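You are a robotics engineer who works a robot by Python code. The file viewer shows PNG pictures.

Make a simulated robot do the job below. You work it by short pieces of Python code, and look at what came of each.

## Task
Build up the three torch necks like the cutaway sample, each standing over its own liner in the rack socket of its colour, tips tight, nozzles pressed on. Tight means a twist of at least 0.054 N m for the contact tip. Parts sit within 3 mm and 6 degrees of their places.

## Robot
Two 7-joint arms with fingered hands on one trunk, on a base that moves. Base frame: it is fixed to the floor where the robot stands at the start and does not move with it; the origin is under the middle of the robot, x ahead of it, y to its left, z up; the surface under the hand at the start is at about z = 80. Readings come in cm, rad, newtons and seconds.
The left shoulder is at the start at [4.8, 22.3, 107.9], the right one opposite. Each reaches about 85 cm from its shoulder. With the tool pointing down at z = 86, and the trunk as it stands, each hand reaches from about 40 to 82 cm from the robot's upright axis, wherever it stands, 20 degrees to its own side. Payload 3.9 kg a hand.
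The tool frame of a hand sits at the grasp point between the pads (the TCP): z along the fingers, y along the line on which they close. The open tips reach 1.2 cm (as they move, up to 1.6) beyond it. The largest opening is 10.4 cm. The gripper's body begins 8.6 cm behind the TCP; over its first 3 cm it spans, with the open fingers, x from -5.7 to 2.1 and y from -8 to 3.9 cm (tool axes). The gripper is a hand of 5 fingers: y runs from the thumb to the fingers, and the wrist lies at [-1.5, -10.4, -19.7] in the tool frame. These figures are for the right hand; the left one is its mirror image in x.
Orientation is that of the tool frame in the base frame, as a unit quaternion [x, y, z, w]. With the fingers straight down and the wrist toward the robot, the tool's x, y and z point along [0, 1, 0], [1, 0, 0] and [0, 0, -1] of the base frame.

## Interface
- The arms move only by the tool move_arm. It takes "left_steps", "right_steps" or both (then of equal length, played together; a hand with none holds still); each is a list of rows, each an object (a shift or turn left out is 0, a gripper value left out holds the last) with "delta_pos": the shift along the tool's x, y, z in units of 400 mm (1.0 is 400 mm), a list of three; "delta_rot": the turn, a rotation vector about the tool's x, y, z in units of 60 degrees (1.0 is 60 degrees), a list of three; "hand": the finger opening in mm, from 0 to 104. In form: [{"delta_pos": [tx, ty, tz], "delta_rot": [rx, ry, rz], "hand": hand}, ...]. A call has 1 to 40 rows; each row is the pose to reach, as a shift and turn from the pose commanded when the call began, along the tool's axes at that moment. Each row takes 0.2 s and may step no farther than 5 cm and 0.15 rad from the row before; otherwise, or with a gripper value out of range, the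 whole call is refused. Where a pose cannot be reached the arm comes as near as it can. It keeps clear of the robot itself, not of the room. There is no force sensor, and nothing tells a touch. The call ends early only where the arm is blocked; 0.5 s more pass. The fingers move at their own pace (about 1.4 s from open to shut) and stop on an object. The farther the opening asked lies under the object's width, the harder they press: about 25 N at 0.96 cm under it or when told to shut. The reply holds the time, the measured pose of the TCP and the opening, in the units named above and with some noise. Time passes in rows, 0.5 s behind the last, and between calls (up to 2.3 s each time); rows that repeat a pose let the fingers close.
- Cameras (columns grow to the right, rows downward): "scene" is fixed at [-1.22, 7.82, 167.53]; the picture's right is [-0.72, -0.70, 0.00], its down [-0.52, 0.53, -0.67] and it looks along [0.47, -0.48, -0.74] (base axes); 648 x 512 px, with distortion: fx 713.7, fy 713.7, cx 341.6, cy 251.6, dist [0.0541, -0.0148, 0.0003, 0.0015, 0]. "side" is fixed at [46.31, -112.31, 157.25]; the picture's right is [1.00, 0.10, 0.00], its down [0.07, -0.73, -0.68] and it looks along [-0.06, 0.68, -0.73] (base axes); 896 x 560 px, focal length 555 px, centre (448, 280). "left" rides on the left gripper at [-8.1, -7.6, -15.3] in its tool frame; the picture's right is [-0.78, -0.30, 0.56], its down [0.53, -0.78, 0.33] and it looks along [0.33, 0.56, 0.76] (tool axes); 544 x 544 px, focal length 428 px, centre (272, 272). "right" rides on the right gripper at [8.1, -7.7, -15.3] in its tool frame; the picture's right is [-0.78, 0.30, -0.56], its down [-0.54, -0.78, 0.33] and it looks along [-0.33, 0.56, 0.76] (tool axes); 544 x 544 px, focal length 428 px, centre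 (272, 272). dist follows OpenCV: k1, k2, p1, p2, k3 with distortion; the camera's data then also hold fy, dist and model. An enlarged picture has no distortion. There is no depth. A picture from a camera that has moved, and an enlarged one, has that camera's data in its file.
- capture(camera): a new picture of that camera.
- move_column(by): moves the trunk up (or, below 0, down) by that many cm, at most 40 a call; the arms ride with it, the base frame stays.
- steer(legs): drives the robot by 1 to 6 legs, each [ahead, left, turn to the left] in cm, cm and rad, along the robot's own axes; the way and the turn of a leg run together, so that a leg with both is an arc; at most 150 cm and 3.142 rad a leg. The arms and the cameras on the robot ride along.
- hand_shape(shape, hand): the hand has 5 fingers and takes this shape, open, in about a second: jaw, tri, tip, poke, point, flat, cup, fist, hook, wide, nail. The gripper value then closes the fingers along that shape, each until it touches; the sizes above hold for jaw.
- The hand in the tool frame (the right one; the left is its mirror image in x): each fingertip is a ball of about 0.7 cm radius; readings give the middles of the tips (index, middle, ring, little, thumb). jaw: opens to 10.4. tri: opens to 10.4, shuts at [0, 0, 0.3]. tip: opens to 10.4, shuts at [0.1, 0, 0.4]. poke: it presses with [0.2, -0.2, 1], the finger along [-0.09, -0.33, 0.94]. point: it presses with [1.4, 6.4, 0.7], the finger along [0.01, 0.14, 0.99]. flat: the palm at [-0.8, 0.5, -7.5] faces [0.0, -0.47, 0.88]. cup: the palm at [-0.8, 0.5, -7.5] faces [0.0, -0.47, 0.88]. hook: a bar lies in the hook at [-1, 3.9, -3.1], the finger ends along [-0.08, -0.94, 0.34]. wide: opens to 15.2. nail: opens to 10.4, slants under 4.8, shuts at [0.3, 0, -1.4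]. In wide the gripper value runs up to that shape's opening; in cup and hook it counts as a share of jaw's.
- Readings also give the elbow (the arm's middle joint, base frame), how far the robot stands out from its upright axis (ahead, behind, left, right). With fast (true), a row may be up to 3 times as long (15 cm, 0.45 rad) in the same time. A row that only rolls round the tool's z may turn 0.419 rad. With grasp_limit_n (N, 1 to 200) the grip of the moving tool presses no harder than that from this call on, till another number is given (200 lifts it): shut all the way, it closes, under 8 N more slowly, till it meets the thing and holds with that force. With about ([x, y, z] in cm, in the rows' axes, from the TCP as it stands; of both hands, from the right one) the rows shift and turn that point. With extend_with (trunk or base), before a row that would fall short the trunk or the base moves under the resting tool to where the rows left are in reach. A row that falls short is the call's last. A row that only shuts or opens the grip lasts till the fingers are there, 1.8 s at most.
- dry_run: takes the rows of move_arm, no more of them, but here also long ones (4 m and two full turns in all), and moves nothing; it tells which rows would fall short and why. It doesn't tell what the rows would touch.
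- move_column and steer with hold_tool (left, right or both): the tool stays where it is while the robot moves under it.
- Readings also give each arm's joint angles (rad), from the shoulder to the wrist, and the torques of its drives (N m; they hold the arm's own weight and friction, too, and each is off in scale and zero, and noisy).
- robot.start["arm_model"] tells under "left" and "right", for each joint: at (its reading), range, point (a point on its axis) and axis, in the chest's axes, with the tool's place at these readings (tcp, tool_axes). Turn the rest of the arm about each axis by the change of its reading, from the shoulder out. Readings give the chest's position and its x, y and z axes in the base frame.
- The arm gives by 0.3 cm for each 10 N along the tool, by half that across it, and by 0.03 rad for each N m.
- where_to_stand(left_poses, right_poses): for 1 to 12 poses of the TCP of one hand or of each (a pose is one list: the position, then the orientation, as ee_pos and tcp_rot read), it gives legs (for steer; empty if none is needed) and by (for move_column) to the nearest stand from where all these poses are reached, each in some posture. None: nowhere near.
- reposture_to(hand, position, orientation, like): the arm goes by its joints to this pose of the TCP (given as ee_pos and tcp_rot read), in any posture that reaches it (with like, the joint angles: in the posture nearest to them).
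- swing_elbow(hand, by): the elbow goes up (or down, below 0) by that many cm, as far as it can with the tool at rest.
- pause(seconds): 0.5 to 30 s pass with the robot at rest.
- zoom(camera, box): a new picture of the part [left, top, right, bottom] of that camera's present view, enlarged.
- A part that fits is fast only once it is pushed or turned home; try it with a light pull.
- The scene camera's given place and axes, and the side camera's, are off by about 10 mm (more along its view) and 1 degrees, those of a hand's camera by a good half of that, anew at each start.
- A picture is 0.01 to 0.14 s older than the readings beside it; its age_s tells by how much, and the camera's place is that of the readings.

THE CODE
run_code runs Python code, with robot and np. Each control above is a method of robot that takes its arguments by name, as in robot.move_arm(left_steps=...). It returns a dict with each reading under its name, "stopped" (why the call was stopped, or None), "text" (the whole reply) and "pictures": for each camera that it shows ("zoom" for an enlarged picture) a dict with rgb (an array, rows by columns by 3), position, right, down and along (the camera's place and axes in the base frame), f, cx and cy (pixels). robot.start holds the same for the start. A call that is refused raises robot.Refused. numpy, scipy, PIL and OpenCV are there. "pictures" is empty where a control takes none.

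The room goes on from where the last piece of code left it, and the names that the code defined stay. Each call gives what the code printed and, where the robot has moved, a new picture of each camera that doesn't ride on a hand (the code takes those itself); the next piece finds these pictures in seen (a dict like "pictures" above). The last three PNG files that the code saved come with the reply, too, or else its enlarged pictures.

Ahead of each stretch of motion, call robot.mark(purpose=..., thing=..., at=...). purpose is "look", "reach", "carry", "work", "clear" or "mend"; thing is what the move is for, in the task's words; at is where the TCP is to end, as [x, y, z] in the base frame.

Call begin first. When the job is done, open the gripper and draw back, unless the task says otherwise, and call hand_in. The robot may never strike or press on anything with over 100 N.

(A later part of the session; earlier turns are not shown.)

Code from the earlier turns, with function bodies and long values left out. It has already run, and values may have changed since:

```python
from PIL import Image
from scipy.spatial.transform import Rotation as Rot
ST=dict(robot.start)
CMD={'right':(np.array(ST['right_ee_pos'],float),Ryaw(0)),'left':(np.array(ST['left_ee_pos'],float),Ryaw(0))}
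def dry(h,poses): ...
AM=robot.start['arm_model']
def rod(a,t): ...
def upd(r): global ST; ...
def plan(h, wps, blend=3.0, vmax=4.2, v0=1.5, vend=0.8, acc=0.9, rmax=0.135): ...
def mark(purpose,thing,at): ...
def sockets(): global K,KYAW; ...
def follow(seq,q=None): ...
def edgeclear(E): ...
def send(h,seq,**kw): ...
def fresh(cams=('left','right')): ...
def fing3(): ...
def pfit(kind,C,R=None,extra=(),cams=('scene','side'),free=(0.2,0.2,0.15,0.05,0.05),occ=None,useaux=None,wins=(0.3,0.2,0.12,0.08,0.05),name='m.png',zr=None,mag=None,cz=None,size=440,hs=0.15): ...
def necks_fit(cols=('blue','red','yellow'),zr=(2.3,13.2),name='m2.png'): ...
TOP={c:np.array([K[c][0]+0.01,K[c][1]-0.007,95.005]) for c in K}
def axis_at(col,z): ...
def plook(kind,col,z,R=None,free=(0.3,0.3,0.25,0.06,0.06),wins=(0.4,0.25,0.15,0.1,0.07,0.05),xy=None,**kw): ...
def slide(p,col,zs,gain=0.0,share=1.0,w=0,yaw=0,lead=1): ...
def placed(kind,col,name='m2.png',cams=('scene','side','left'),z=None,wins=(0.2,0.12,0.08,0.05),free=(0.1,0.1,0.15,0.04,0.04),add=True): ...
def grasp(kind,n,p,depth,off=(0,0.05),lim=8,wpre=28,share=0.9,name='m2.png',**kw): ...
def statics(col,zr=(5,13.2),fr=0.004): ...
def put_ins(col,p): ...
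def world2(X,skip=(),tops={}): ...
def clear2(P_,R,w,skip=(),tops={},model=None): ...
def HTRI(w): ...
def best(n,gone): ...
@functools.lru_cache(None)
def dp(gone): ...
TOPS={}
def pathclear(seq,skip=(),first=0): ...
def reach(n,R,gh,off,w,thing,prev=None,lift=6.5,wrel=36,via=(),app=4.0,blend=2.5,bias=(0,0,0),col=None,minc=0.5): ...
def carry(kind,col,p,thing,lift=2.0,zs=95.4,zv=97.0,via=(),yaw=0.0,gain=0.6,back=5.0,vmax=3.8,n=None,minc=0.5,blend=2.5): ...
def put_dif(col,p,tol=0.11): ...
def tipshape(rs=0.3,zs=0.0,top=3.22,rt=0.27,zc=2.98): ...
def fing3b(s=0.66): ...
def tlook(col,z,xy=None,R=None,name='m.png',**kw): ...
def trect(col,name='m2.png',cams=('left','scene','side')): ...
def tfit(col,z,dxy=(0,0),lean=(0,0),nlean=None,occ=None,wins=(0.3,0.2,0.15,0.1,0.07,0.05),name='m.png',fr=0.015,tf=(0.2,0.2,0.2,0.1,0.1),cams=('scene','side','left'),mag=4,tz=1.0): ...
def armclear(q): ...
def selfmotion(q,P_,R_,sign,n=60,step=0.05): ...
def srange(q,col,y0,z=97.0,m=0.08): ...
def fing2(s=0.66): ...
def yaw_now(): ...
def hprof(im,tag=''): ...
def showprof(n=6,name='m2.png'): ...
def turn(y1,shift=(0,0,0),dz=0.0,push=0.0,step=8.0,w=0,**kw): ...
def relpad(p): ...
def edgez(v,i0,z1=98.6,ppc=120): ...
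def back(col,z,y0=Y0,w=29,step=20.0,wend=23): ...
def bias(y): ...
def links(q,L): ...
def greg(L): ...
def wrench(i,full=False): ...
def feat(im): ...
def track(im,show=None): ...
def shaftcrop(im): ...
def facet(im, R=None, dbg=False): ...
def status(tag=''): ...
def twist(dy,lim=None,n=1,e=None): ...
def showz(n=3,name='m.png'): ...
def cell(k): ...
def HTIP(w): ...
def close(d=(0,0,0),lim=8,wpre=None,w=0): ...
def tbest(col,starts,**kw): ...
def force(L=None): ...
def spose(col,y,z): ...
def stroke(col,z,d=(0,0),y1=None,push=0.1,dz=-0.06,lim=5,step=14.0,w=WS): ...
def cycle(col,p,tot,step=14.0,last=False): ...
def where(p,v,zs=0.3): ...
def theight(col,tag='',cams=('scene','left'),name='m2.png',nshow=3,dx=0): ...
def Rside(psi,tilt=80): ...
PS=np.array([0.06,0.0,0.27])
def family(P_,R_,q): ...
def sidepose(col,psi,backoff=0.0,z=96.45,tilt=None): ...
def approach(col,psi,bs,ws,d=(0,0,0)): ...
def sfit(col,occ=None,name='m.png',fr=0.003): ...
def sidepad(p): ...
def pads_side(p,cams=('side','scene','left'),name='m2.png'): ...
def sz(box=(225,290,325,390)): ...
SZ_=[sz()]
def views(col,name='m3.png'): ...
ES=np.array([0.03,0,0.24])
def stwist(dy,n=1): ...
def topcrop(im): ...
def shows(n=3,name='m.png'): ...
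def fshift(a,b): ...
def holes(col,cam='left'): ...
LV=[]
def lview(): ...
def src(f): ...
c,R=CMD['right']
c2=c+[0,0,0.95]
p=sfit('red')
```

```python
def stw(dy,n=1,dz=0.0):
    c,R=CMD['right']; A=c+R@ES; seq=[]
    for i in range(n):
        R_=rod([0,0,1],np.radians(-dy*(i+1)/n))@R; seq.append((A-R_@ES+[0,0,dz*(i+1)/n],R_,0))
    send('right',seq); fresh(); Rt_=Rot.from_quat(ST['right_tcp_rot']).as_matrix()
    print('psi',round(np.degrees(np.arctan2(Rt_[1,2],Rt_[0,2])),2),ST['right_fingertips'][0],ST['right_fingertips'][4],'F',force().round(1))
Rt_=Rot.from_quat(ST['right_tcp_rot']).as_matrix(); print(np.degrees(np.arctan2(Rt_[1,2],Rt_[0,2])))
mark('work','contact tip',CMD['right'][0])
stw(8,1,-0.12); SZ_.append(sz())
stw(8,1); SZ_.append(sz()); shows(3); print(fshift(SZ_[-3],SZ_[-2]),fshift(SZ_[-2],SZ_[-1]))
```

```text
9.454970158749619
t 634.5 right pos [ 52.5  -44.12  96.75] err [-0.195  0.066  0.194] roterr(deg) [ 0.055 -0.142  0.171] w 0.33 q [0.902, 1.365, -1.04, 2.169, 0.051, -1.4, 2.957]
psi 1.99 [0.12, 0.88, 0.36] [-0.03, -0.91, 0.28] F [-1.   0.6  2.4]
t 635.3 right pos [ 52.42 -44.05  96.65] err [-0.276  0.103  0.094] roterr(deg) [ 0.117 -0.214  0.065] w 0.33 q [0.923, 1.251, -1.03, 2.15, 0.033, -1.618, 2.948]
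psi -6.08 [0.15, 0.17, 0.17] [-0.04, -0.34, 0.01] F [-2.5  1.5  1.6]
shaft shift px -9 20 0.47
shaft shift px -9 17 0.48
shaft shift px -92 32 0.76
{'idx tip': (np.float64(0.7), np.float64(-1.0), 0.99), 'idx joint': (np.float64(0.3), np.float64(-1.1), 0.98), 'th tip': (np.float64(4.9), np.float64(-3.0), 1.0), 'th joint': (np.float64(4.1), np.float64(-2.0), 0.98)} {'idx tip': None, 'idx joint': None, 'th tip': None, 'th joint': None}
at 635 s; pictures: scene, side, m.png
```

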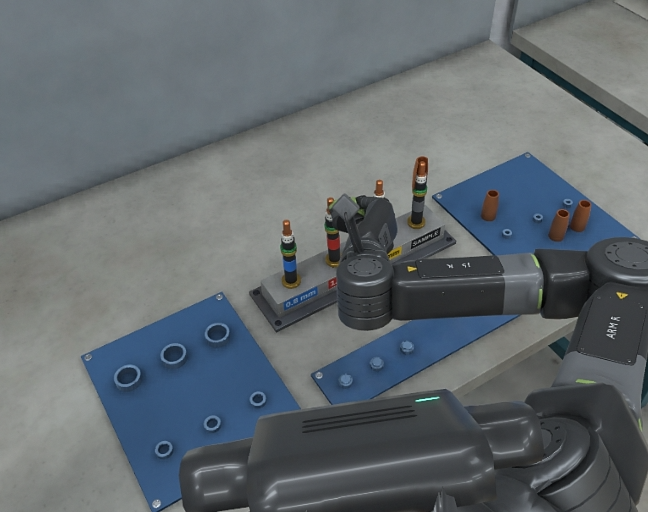

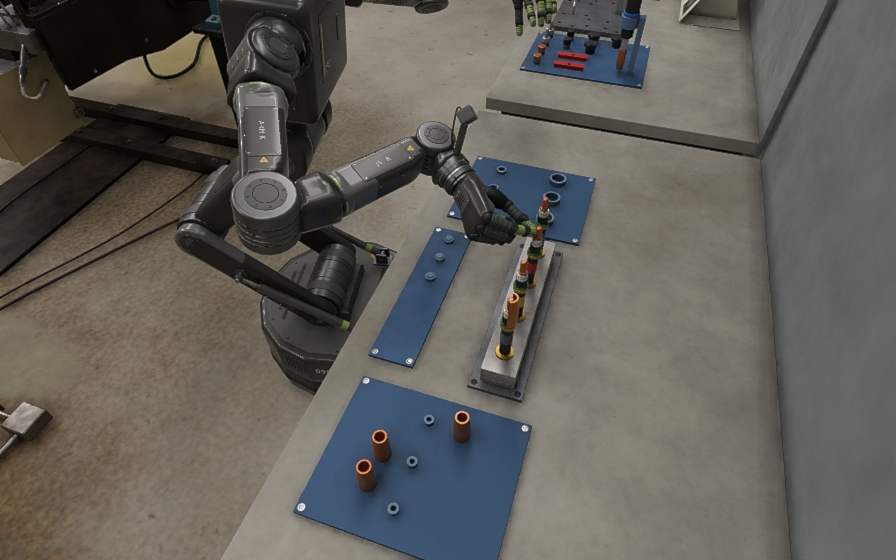

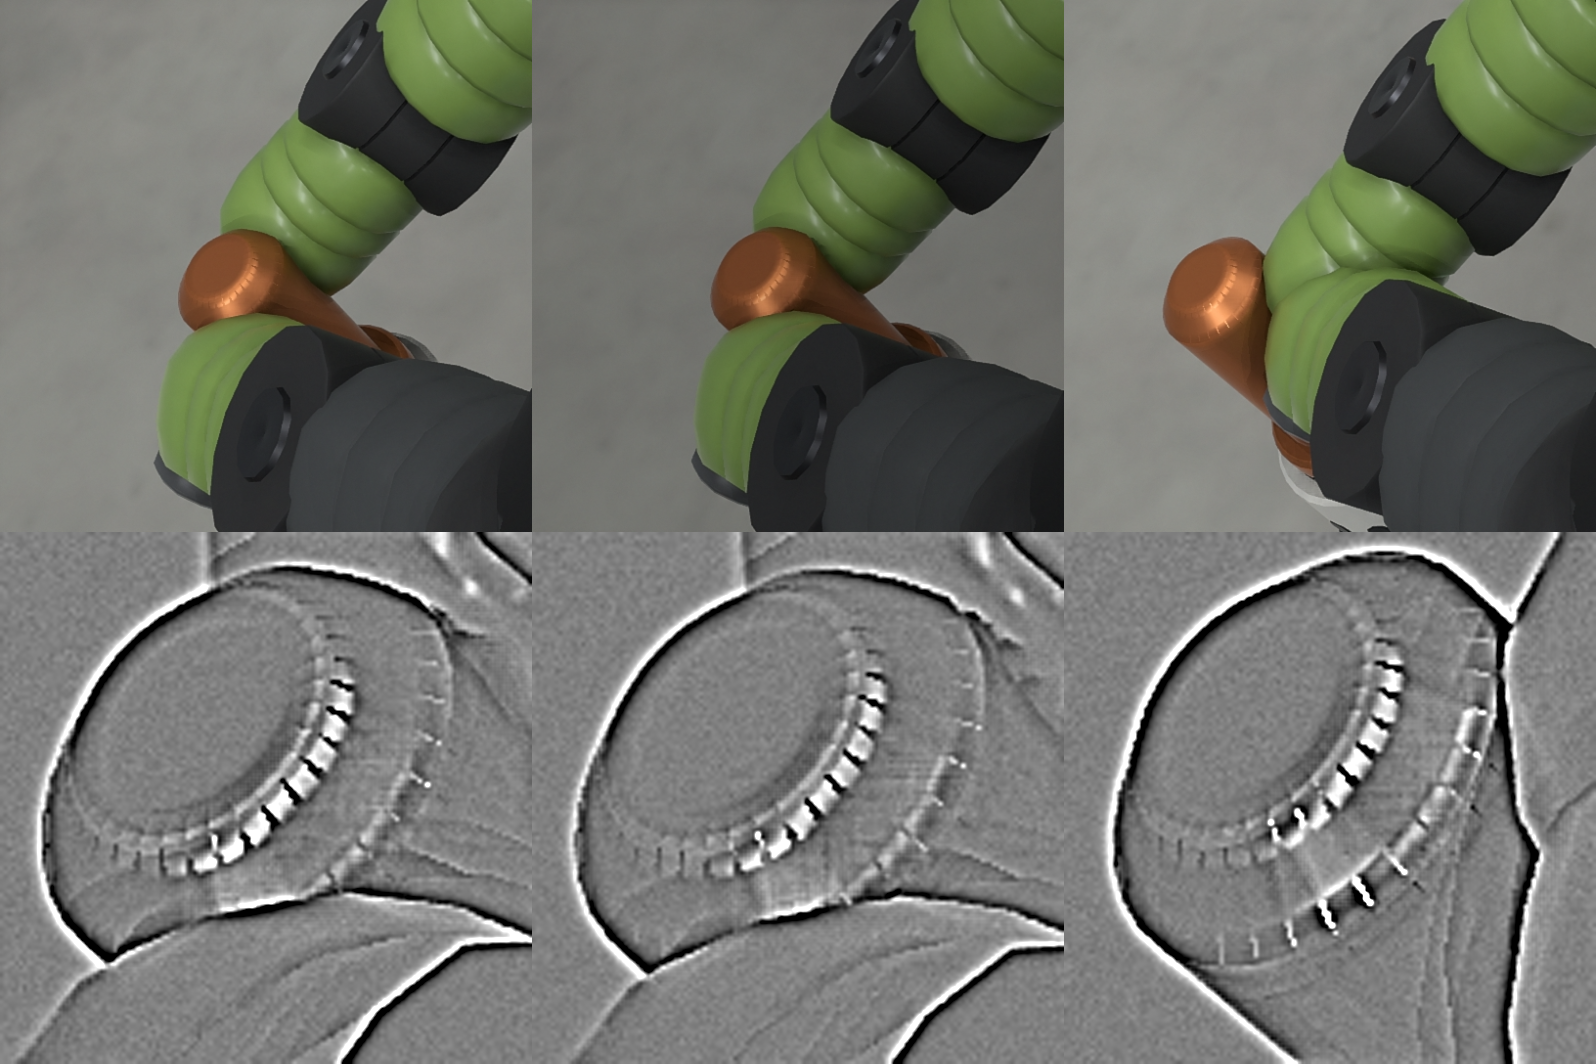

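```python
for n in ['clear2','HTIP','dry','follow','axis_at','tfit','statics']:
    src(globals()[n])
print(TOPS,K,TOP)
c,R=CMD['right']; z_=R[:,2]
D0=np.array([0.05,-0.03,0.03])
P1,R1=sidepose('blue',17,4.0); P2,R2=sidepose('blue',17,1.6)
wps=[(c-1.2*z_,R,6),(c-4.0*z_,R,20),(P1+D0,R1,24),(P2+D0,R2,24)]
seq=plan('right',wps,blend=2.0,v0=0.8)
for P_,R_,w in seq: print(P_.round(2),round(w),clear2(P_,R_,0,(),TOPS,HTIP(min(10.4,w/10+1.5)))[0])
print(dry('right',[(a,b) for a,b,w in seq]))
print([ (np.round(q,2).tolist(),round(edgeclear(E),1)) for q,E in follow(seq)][-2:])
```

```text
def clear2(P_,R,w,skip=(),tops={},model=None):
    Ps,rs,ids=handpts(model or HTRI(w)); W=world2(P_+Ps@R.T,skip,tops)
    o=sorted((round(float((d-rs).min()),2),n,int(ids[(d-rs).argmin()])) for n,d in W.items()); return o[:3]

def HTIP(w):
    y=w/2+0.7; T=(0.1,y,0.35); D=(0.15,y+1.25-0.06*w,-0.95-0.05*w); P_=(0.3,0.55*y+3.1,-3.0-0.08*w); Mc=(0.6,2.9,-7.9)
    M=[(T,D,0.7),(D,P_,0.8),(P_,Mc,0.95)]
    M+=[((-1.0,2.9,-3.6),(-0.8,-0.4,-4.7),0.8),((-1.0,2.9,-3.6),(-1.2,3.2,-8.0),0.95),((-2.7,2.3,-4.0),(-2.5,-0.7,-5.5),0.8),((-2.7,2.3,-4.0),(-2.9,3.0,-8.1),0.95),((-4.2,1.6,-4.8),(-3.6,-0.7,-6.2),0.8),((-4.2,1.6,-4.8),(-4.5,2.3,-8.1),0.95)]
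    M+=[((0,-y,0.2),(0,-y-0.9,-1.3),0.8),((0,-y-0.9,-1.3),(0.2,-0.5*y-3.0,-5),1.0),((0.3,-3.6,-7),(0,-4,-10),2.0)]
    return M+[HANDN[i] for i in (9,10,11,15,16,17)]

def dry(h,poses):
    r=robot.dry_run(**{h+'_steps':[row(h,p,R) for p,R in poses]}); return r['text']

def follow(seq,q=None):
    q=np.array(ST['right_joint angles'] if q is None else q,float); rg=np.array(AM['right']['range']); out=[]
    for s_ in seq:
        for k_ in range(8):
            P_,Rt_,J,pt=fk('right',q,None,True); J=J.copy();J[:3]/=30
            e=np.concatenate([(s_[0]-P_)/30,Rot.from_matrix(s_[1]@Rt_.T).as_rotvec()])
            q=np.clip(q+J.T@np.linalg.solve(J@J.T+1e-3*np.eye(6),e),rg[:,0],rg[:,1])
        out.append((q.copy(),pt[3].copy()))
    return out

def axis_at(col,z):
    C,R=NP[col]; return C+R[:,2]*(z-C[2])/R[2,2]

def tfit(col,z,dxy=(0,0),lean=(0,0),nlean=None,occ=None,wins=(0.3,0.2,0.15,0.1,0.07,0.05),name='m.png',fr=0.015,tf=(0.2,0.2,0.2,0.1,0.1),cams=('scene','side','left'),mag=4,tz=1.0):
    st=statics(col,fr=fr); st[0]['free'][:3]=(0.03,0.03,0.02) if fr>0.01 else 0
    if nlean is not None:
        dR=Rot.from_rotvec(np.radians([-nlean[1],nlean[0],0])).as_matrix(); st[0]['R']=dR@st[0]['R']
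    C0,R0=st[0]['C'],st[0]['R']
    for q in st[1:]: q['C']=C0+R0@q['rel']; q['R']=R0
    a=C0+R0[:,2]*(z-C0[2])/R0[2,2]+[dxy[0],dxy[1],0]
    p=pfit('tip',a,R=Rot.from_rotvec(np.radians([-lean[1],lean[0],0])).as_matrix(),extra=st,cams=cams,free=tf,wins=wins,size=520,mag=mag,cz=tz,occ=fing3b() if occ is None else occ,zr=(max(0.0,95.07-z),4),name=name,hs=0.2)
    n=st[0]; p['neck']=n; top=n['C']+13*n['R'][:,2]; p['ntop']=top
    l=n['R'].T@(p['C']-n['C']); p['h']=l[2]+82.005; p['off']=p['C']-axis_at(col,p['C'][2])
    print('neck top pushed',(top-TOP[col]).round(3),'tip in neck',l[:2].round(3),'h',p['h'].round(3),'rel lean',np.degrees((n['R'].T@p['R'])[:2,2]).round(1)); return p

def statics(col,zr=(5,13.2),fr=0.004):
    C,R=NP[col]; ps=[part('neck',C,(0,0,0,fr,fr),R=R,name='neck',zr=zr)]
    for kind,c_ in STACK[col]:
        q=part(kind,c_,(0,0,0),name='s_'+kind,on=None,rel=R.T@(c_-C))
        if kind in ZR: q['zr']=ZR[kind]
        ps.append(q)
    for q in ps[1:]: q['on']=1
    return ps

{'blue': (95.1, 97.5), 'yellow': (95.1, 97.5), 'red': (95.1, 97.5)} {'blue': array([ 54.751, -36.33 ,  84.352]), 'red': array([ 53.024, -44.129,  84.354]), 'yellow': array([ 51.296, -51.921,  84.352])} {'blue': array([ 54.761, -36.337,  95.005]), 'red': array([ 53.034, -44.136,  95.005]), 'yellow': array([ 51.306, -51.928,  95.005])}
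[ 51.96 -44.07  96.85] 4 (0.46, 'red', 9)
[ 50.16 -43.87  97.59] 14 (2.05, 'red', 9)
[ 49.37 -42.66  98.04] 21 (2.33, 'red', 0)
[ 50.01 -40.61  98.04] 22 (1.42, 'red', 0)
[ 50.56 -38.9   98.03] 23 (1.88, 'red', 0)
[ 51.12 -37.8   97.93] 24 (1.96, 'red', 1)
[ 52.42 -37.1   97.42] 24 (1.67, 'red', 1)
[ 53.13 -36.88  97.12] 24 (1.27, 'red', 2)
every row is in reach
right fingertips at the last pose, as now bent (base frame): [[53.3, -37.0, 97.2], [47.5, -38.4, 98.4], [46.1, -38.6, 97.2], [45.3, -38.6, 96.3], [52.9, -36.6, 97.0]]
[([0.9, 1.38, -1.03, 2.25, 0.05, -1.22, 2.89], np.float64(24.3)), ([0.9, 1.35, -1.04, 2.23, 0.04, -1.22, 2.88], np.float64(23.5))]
at 635 s; pictures: scene, side
```

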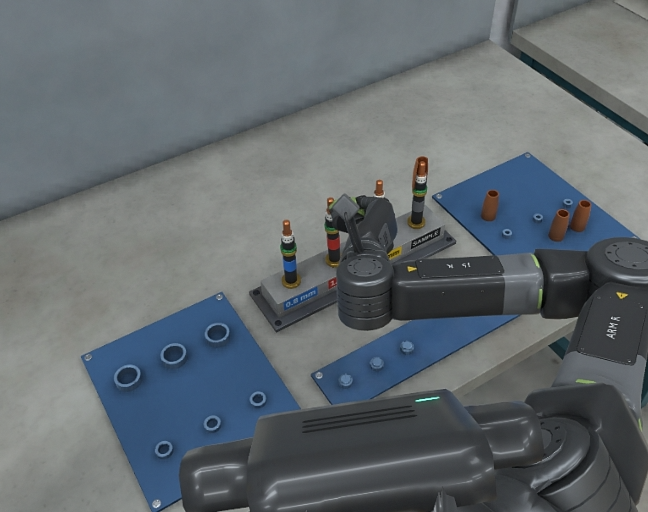

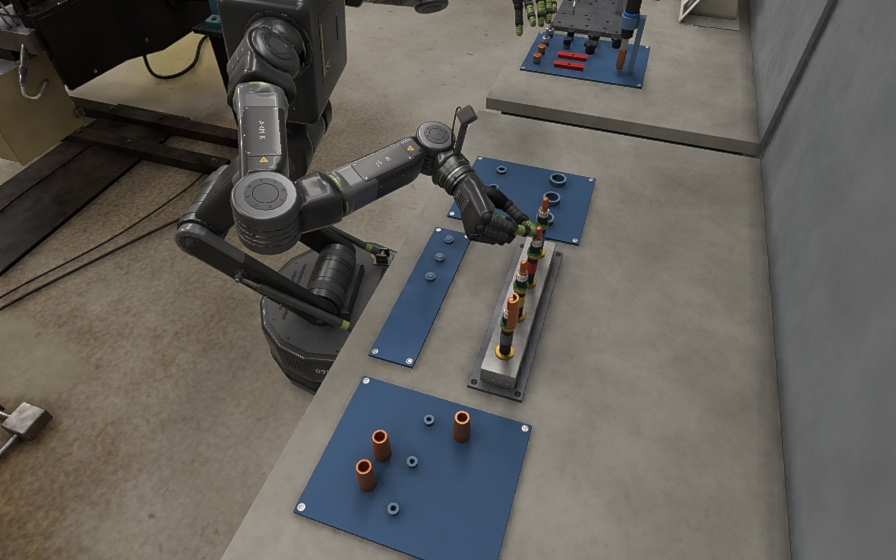

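```python
c,R=CMD['right']; z_=R[:,2]
P3,R3=sidepose('blue',17,0.0)
wps=[(c-1.2*z_,R,6),(c-4.0*z_,R,20),(P1+D0,R1,24),(P3+D0,R3,22)]
seq=plan('right',wps,blend=2.0,v0=0.8,vend=0.6)
cl=[clear2(P_,R_,0,('blue',),TOPS,HTIP(min(10.4,w/10+0.8)))[0] for P_,R_,w in seq]; print(cl)
t=dry('right',[(a,b) for a,b,w in seq]); assert 'fall short' not in t and min(cl[2:])[0]>0.6
mark('reach','contact tip',P3)
send('right',seq); fresh()
p=sfit('blue'); d=pads_side(p)
```

```text
[(0.12, 'red', 9), (1.64, 'red', 9), (2.34, 'red', 0), (1.6, 'red', 0), (2.04, 'red', 0), (2.03, 'red', 1), (1.57, 'red', 2), (1.22, 'red', 2), (1.27, 'red', 2)]
t 637.6 right pos [ 54.47 -36.54  96.55] err [-0.074 -0.09   0.024] roterr(deg) [-0.045 -0.093 -0.259] w 2.11 q [0.878, 1.292, -1.005, 2.199, 0.026, -1.246, 2.847]
tip C [ 54.749 -36.351  94.274] lean(deg) [ 0.22 -0.29] yaw 0.0 sd [0.015 0.014 0.009 0.006 0.006]
neck C [ 54.717 -36.283  82.006] lean(deg) [ 0.26 -0.36] yaw 0.0 sd [0. 0.]
    ri0:90/111 ri1:17/223 ri2:0/70 ri3:21/73 ri4:60/87 ri5:91/109 sc0:54/98 sc1:211/247 sc2:78/101 sc3:27/42 sc4:11/39 sc5:52/93 si0:39/89 si1:122/249 si2:91/106 si3:61/72 si4:19/31 si5:37/79 le0:48/77 le1:206/264 le2:90/107 le3:94/110 le4:89/102 le5:36/63 {'left': [-0.04, -0.01, 0.08], 'right': [0.3, -0.07, -0.15]} sd [0.017 0.066 0.023 0.045 0.016 0.05 ]
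axis at pads [-0.68 -0.19] axis [ 0.929  0.007 -0.371] base depth 0.82 true-cmd [ 0.24 -0.1  -0.1 ]
neck top pushed [ 0.015 -0.028  0.001] tip in neck [-0.023  0.01 ] h 94.273 rel lean [-0.   0.1]
shaft minus pad middle: ahead -0.097 across -0.097 height 2.21 pads [-0.01  1.81  0.33] [-0.05 -1.77  0.33] [{'right': 0.82, 'side': 0.54, 'scene': 0.82, 'left': 0.71}, {'right': 0.71, 'side': 0.26, 'scene': 0.72, 'left': 0.41}]
at 638 s; pictures: scene, side, m.png, m2.png
```

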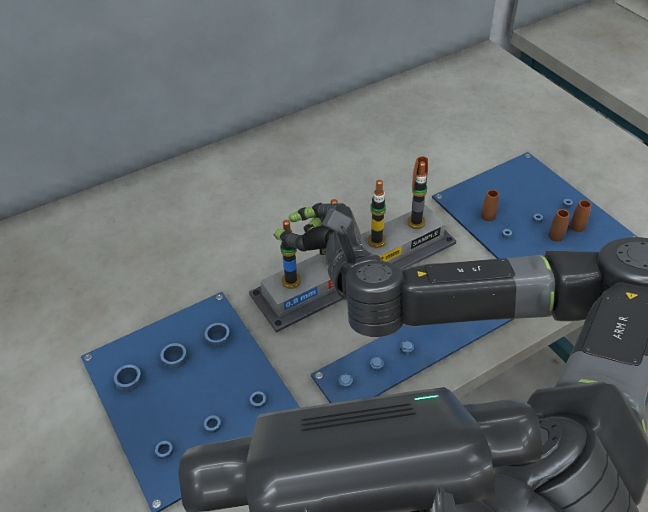

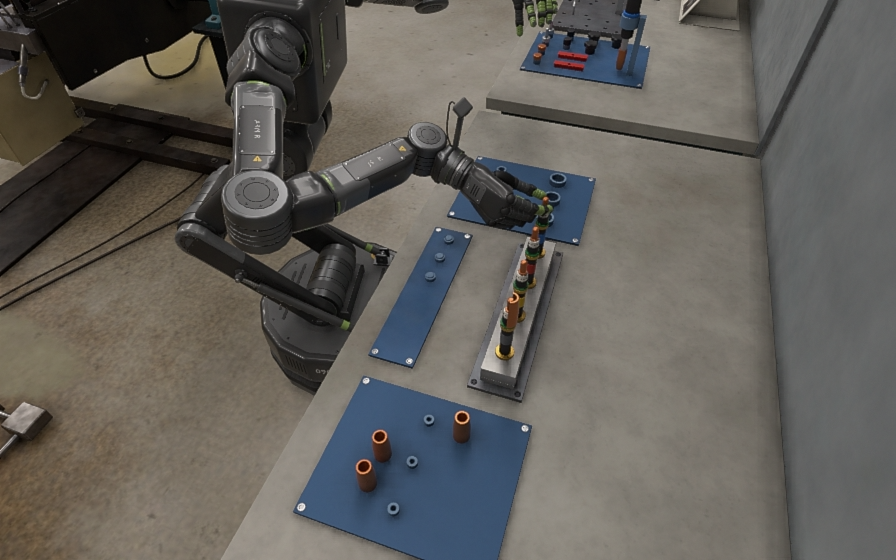

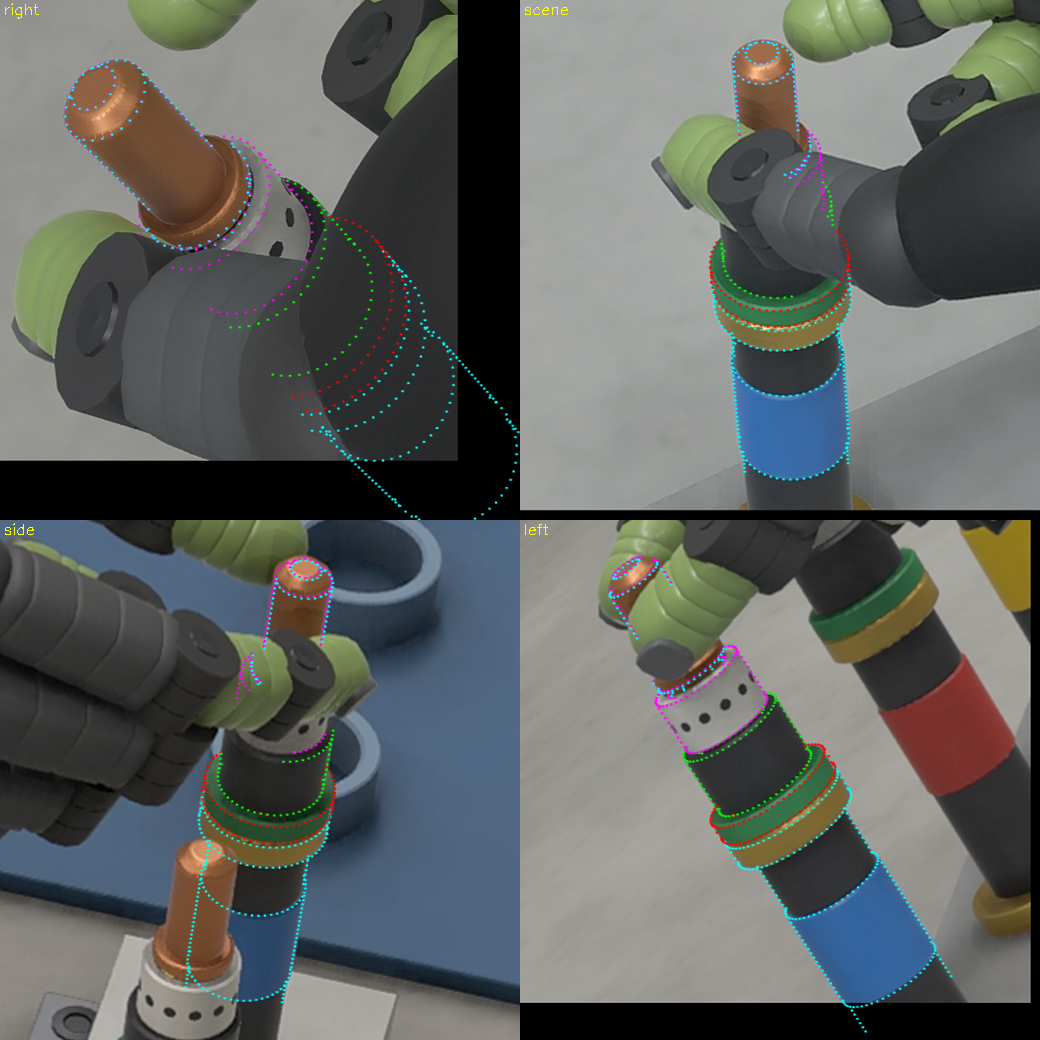

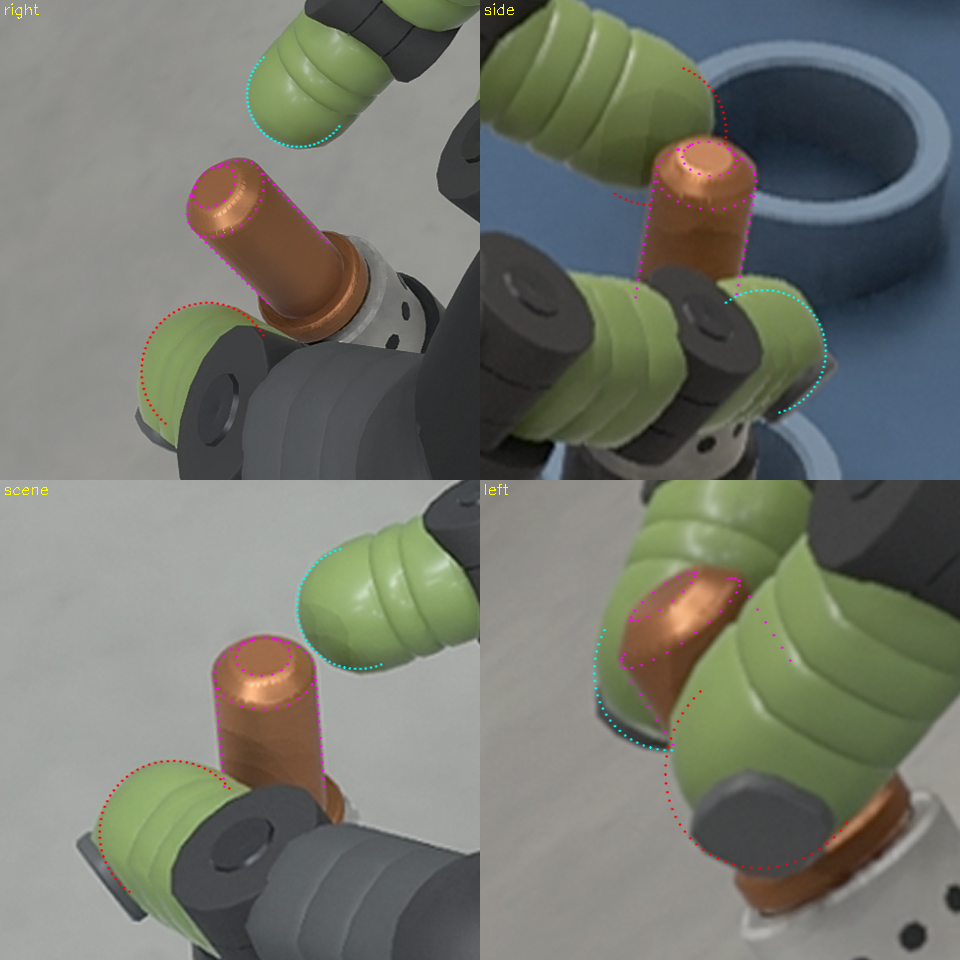

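```python
c,R=CMD['right']
mark('work','contact tip',c)
close(-0.07*R[:,1],25); print(force().round(1))
p=sfit('blue'); d=pads_side(p)
SZ_.append(sz()); shows(2)
```

```text
t 639.3 right pos [ 54.46 -36.38  96.49] err [-0.064  0.003 -0.036] roterr(deg) [-0.076 -0.098 -0.417] w 0.63 q [0.878, 1.29, -1.005, 2.197, 0.026, -1.248, 2.847]
[[0.23, 0.94, 0.44], [-0.91, -0.24, -5.28], [-2.44, -0.74, -6.02], [-3.56, -0.71, -6.67], [0.02, -0.99, 0.18]]
[-0.4  0.5 -1.3]
tip C [ 54.75  -36.399  94.258] lean(deg) [ 0.17 -1.1 ] yaw 0.0 sd [0.016 0.021 0.009 0.006 0.007]
neck C [ 54.717 -36.283  82.006] lean(deg) [ 0.26 -0.99] yaw 0.0 sd [0. 0.]
    ri0:30/57 ri1:3/211 ri3:5/54 ri4:17/56 ri5:28/51 sc0:19/51 sc1:209/240 sc2:89/96 sc3:61/65 sc4:16/27 sc5:11/47 si0:27/58 si1:129/255 si2:78/104 si3:87/106 si4:54/63 si5:22/56 le0:40/77 le1:213/265 le2:89/108 le3:90/110 le4:79/103 le5:36/72 {'left': [-0.05, 0.03, 0.08], 'right': [0.03, 0.04, 0.07]} sd [0.017 0.066 0.023 0.082 0.032 0.085]
axis at pads [-0.22  0.07] axis [ 0.926  0.021 -0.376] base depth 1.07 true-cmd [ 0.02 -0.04  0.09]
neck top pushed [ 0.016 -0.17  -0.001] tip in neck [-0.024  0.095] h 94.257 rel lean [-0.1 -0.1]
shaft minus pad middle: ahead -0.127 across 0.012 height 2.27 pads [0.12 1.   0.3 ] [-0.   -0.83  0.23] [{'right': 0.87, 'side': 0.6, 'scene': 0.53, 'left': 0.71}, {'right': 0.66, 'side': 0.6, 'scene': 0.42, 'left': 0.49}]
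shaft shift px -92 32 0.76
shaft shift px 3 -7 0.94
at 639 s; pictures: scene, side, m2.png, m.png
```

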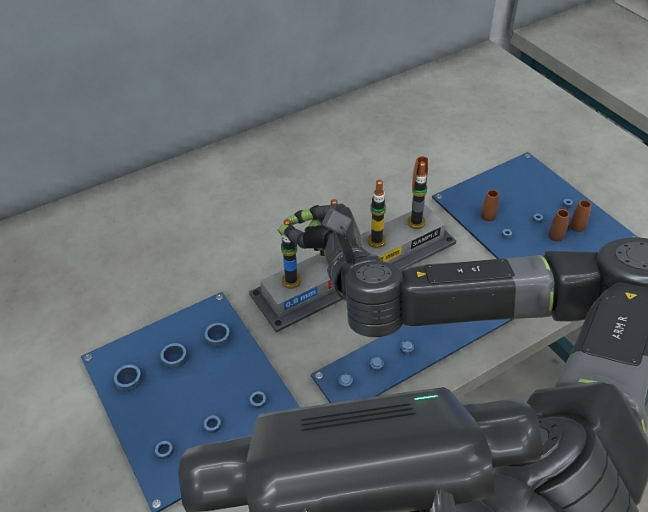

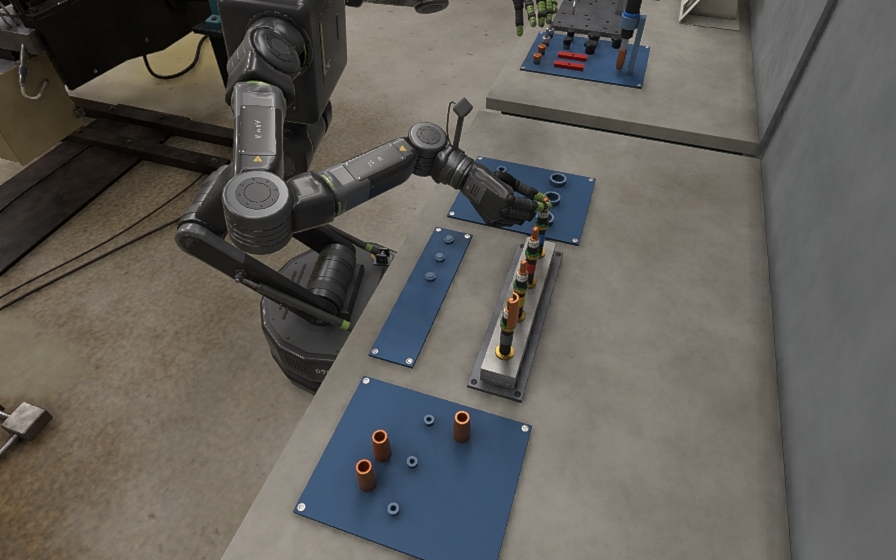

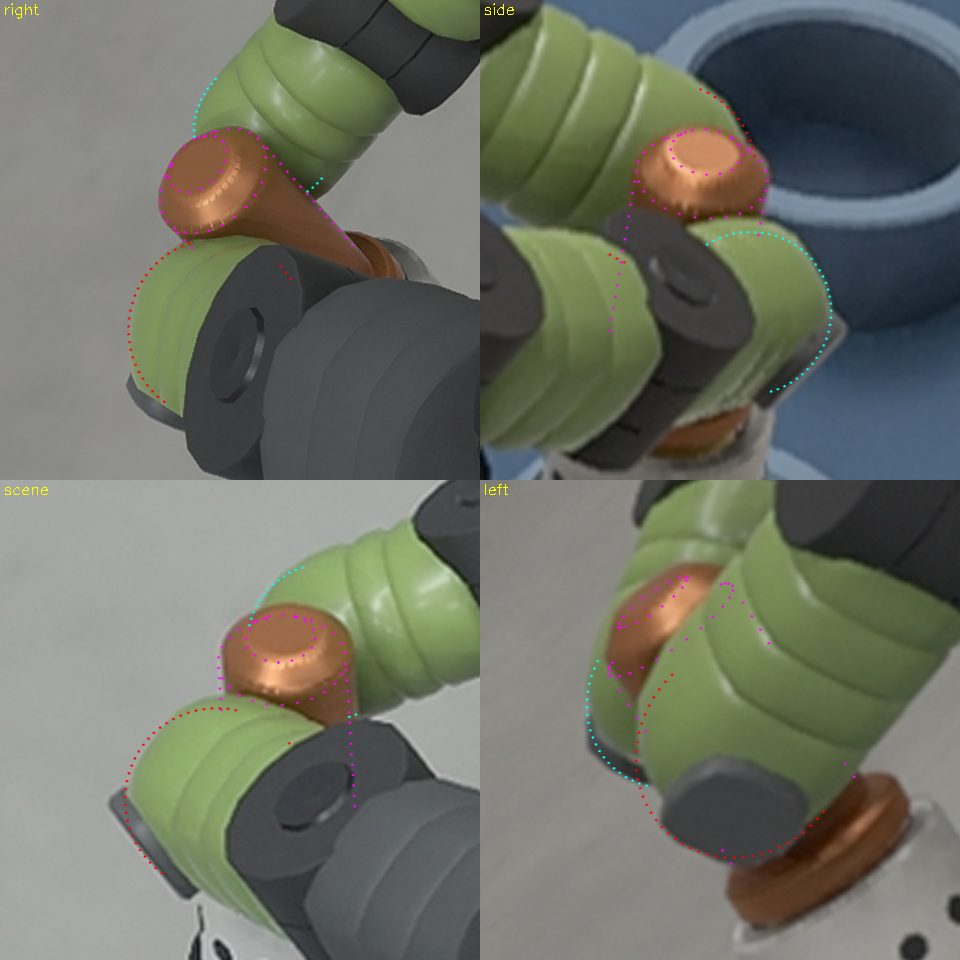

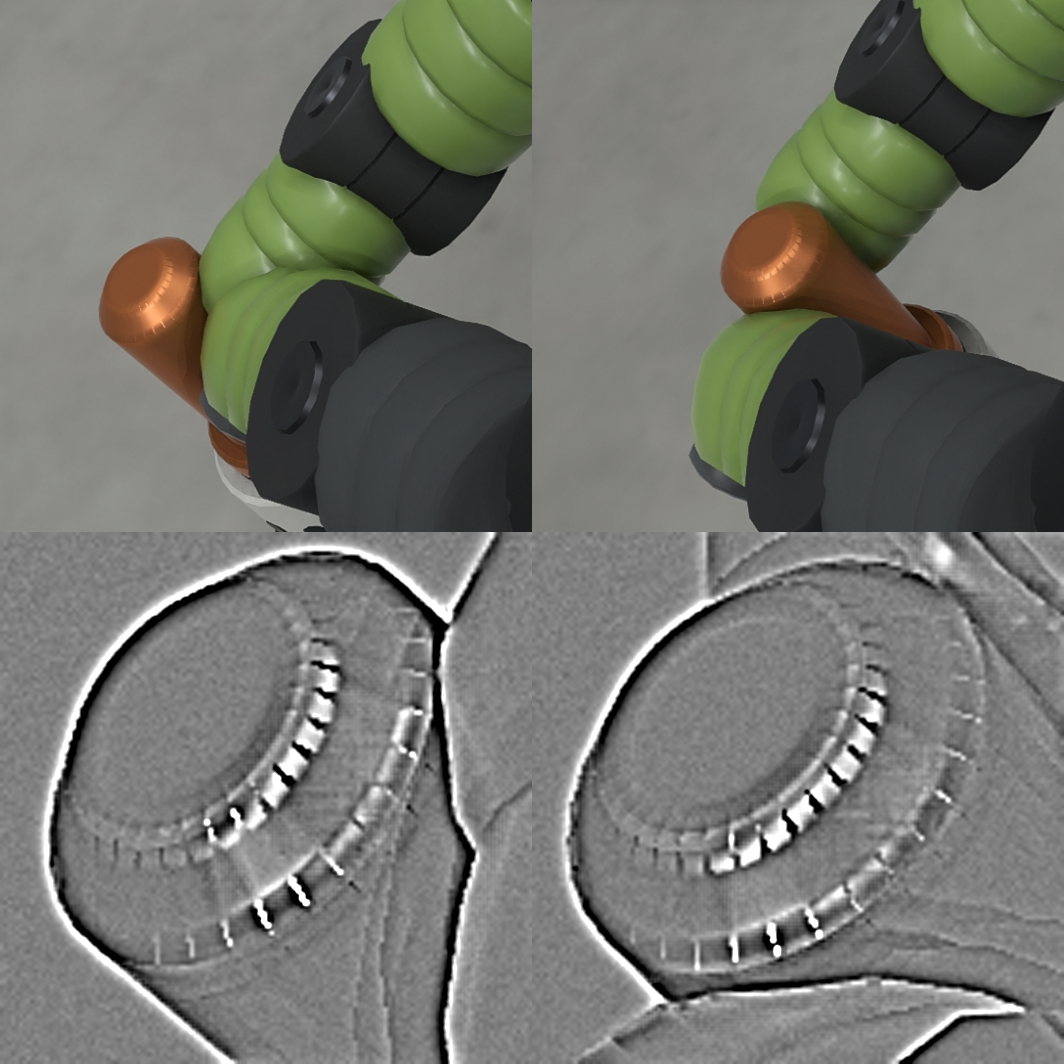

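```python
stw(8,1,-0.12); SZ_.append(sz())
stw(8,1); SZ_.append(sz()); shows(3); print(fshift(SZ_[-3],SZ_[-2]),fshift(SZ_[-2],SZ_[-1]))
```

```text
t 640.2 right pos [ 54.43 -36.4   96.57] err [-0.086 -0.049  0.164] roterr(deg) [ 0.305 -0.058  0.196] w 0.64 q [0.929, 1.197, -1.04, 2.199, 0.01, -1.461, 2.859]
psi 9.31 [0.23, 0.94, 0.44] [-0.05, -0.76, 0.25] F [-0.8  0.9  0.1]
t 640.8 right pos [ 54.47 -36.37  96.59] err [-0.044 -0.051  0.184] roterr(deg) [-0.036 -0.144  0.081] w 0.64 q [0.946, 1.086, -1.037, 2.173, -0.03, -1.669, 2.855]
psi 1.07 [0.23, 0.94, 0.44] [-0.05, -0.76, 0.25] F [ 1.4  1.6 -0.5]
shaft shift px 3 -7 0.94
shaft shift px 4 -9 0.95
shaft shift px 7 -11 0.93
{'idx tip': (np.float64(-0.8), np.float64(-2.0), 0.97), 'idx joint': (np.float64(-1.3), np.float64(-2.0), 0.98), 'th tip': (np.float64(3.9), np.float64(-3.1), 1.0), 'th joint': (np.float64(3.2), np.float64(-2.0), 0.98)} {'idx tip': (np.float64(4.8), np.float64(2.2), 0.96), 'idx joint': (np.float64(3.5), np.float64(1.2), 0.96), 'th tip': (np.float64(3.3), np.float64(-1.1), 0.99), 'th joint': (np.float64(2.8), np.float64(-0.9), 0.98)}
at 641 s; pictures: scene, side, m.png
```

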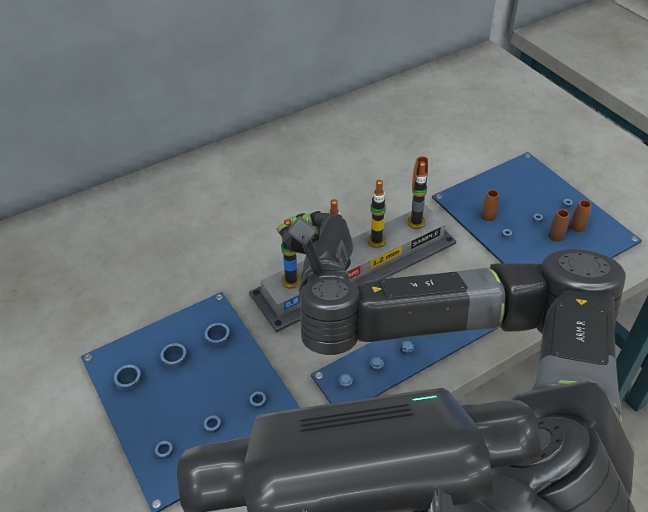

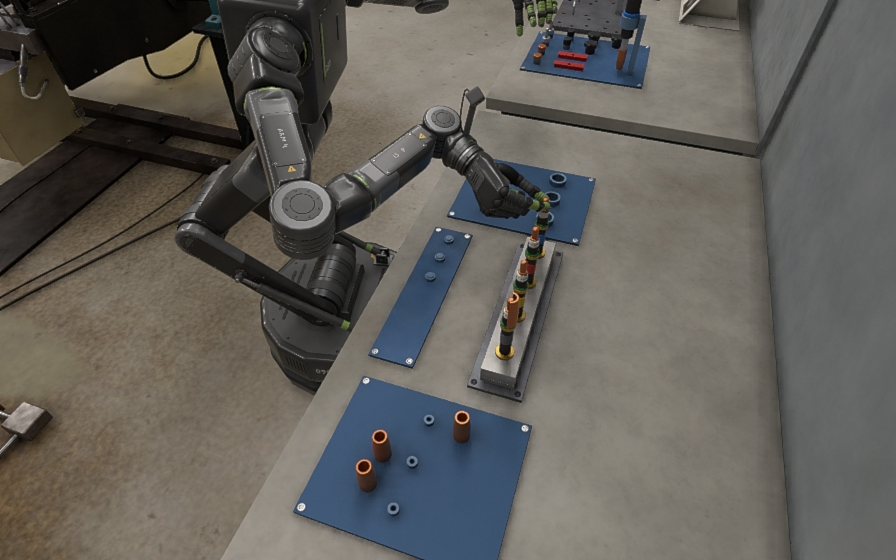

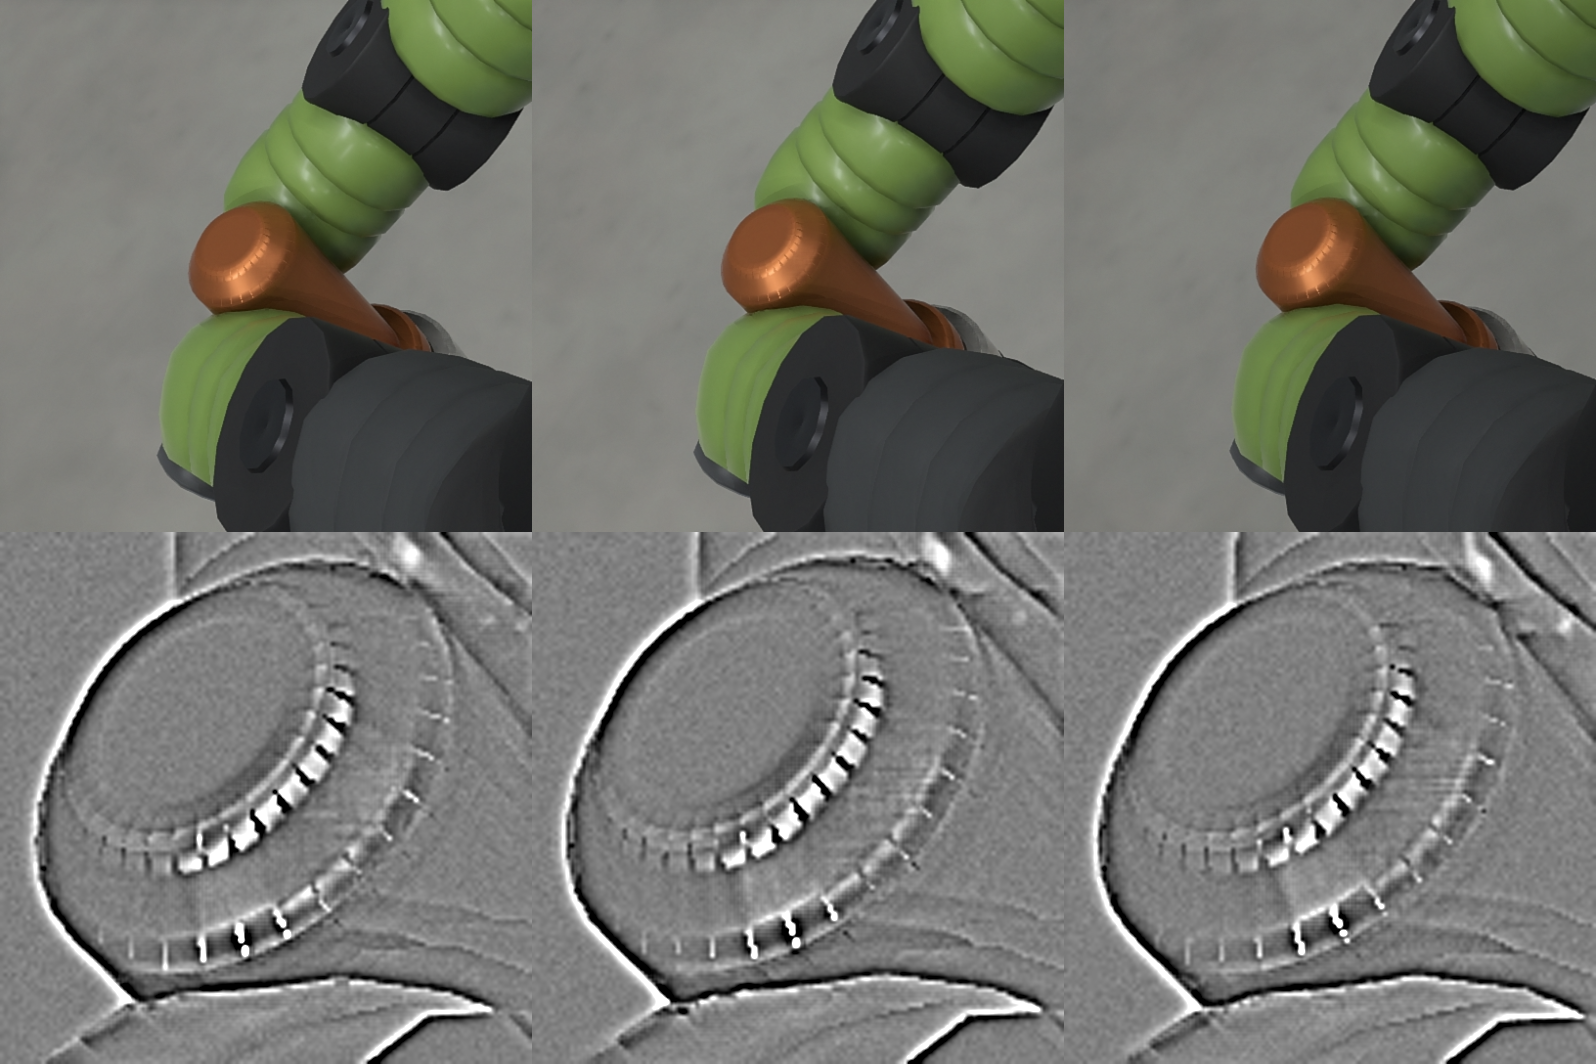

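```python
stw(8,1); SZ_.append(sz()); shows(3); print(fshift(SZ_[-2],SZ_[-1]))
print(ST['right_joint angles'],AM['right']['range'])
```

```text
t 641.7 right pos [ 54.43 -36.21  96.42] err [-0.085  0.076  0.014] roterr(deg) [-0.064 -0.109 -0.091] w 0.64 q [0.909, 0.946, -0.965, 2.121, -0.113, -1.854, 2.806]
psi -7.11 [0.07, 0.99, 0.45] [-0.05, -0.76, 0.25] F [ 0.8  2.9 -0.1]
shaft shift px 4 -9 0.95
shaft shift px 7 -11 0.93
shaft shift px 7 -10 0.93
{'idx tip': (np.float64(2.7), np.float64(2.2), 0.97), 'idx joint': (np.float64(1.3), np.float64(0.9), 0.98), 'th tip': (np.float64(1.1), np.float64(0.8), 0.99), 'th joint': (np.float64(0.9), np.float64(0.7), 0.99)}
[0.909, 0.946, -0.965, 2.121, -0.113, -1.854, 2.806] [[-1.15192, 2.96706], [-0.40143, 2.56563], [-2.56563, 2.56563], [0.03491, 2.51327], [-2.86234, 2.86234], [-2.00713, 2.00713], [-3.00197, 3.00197]]
at 642 s; pictures: scene, side, m.png
```

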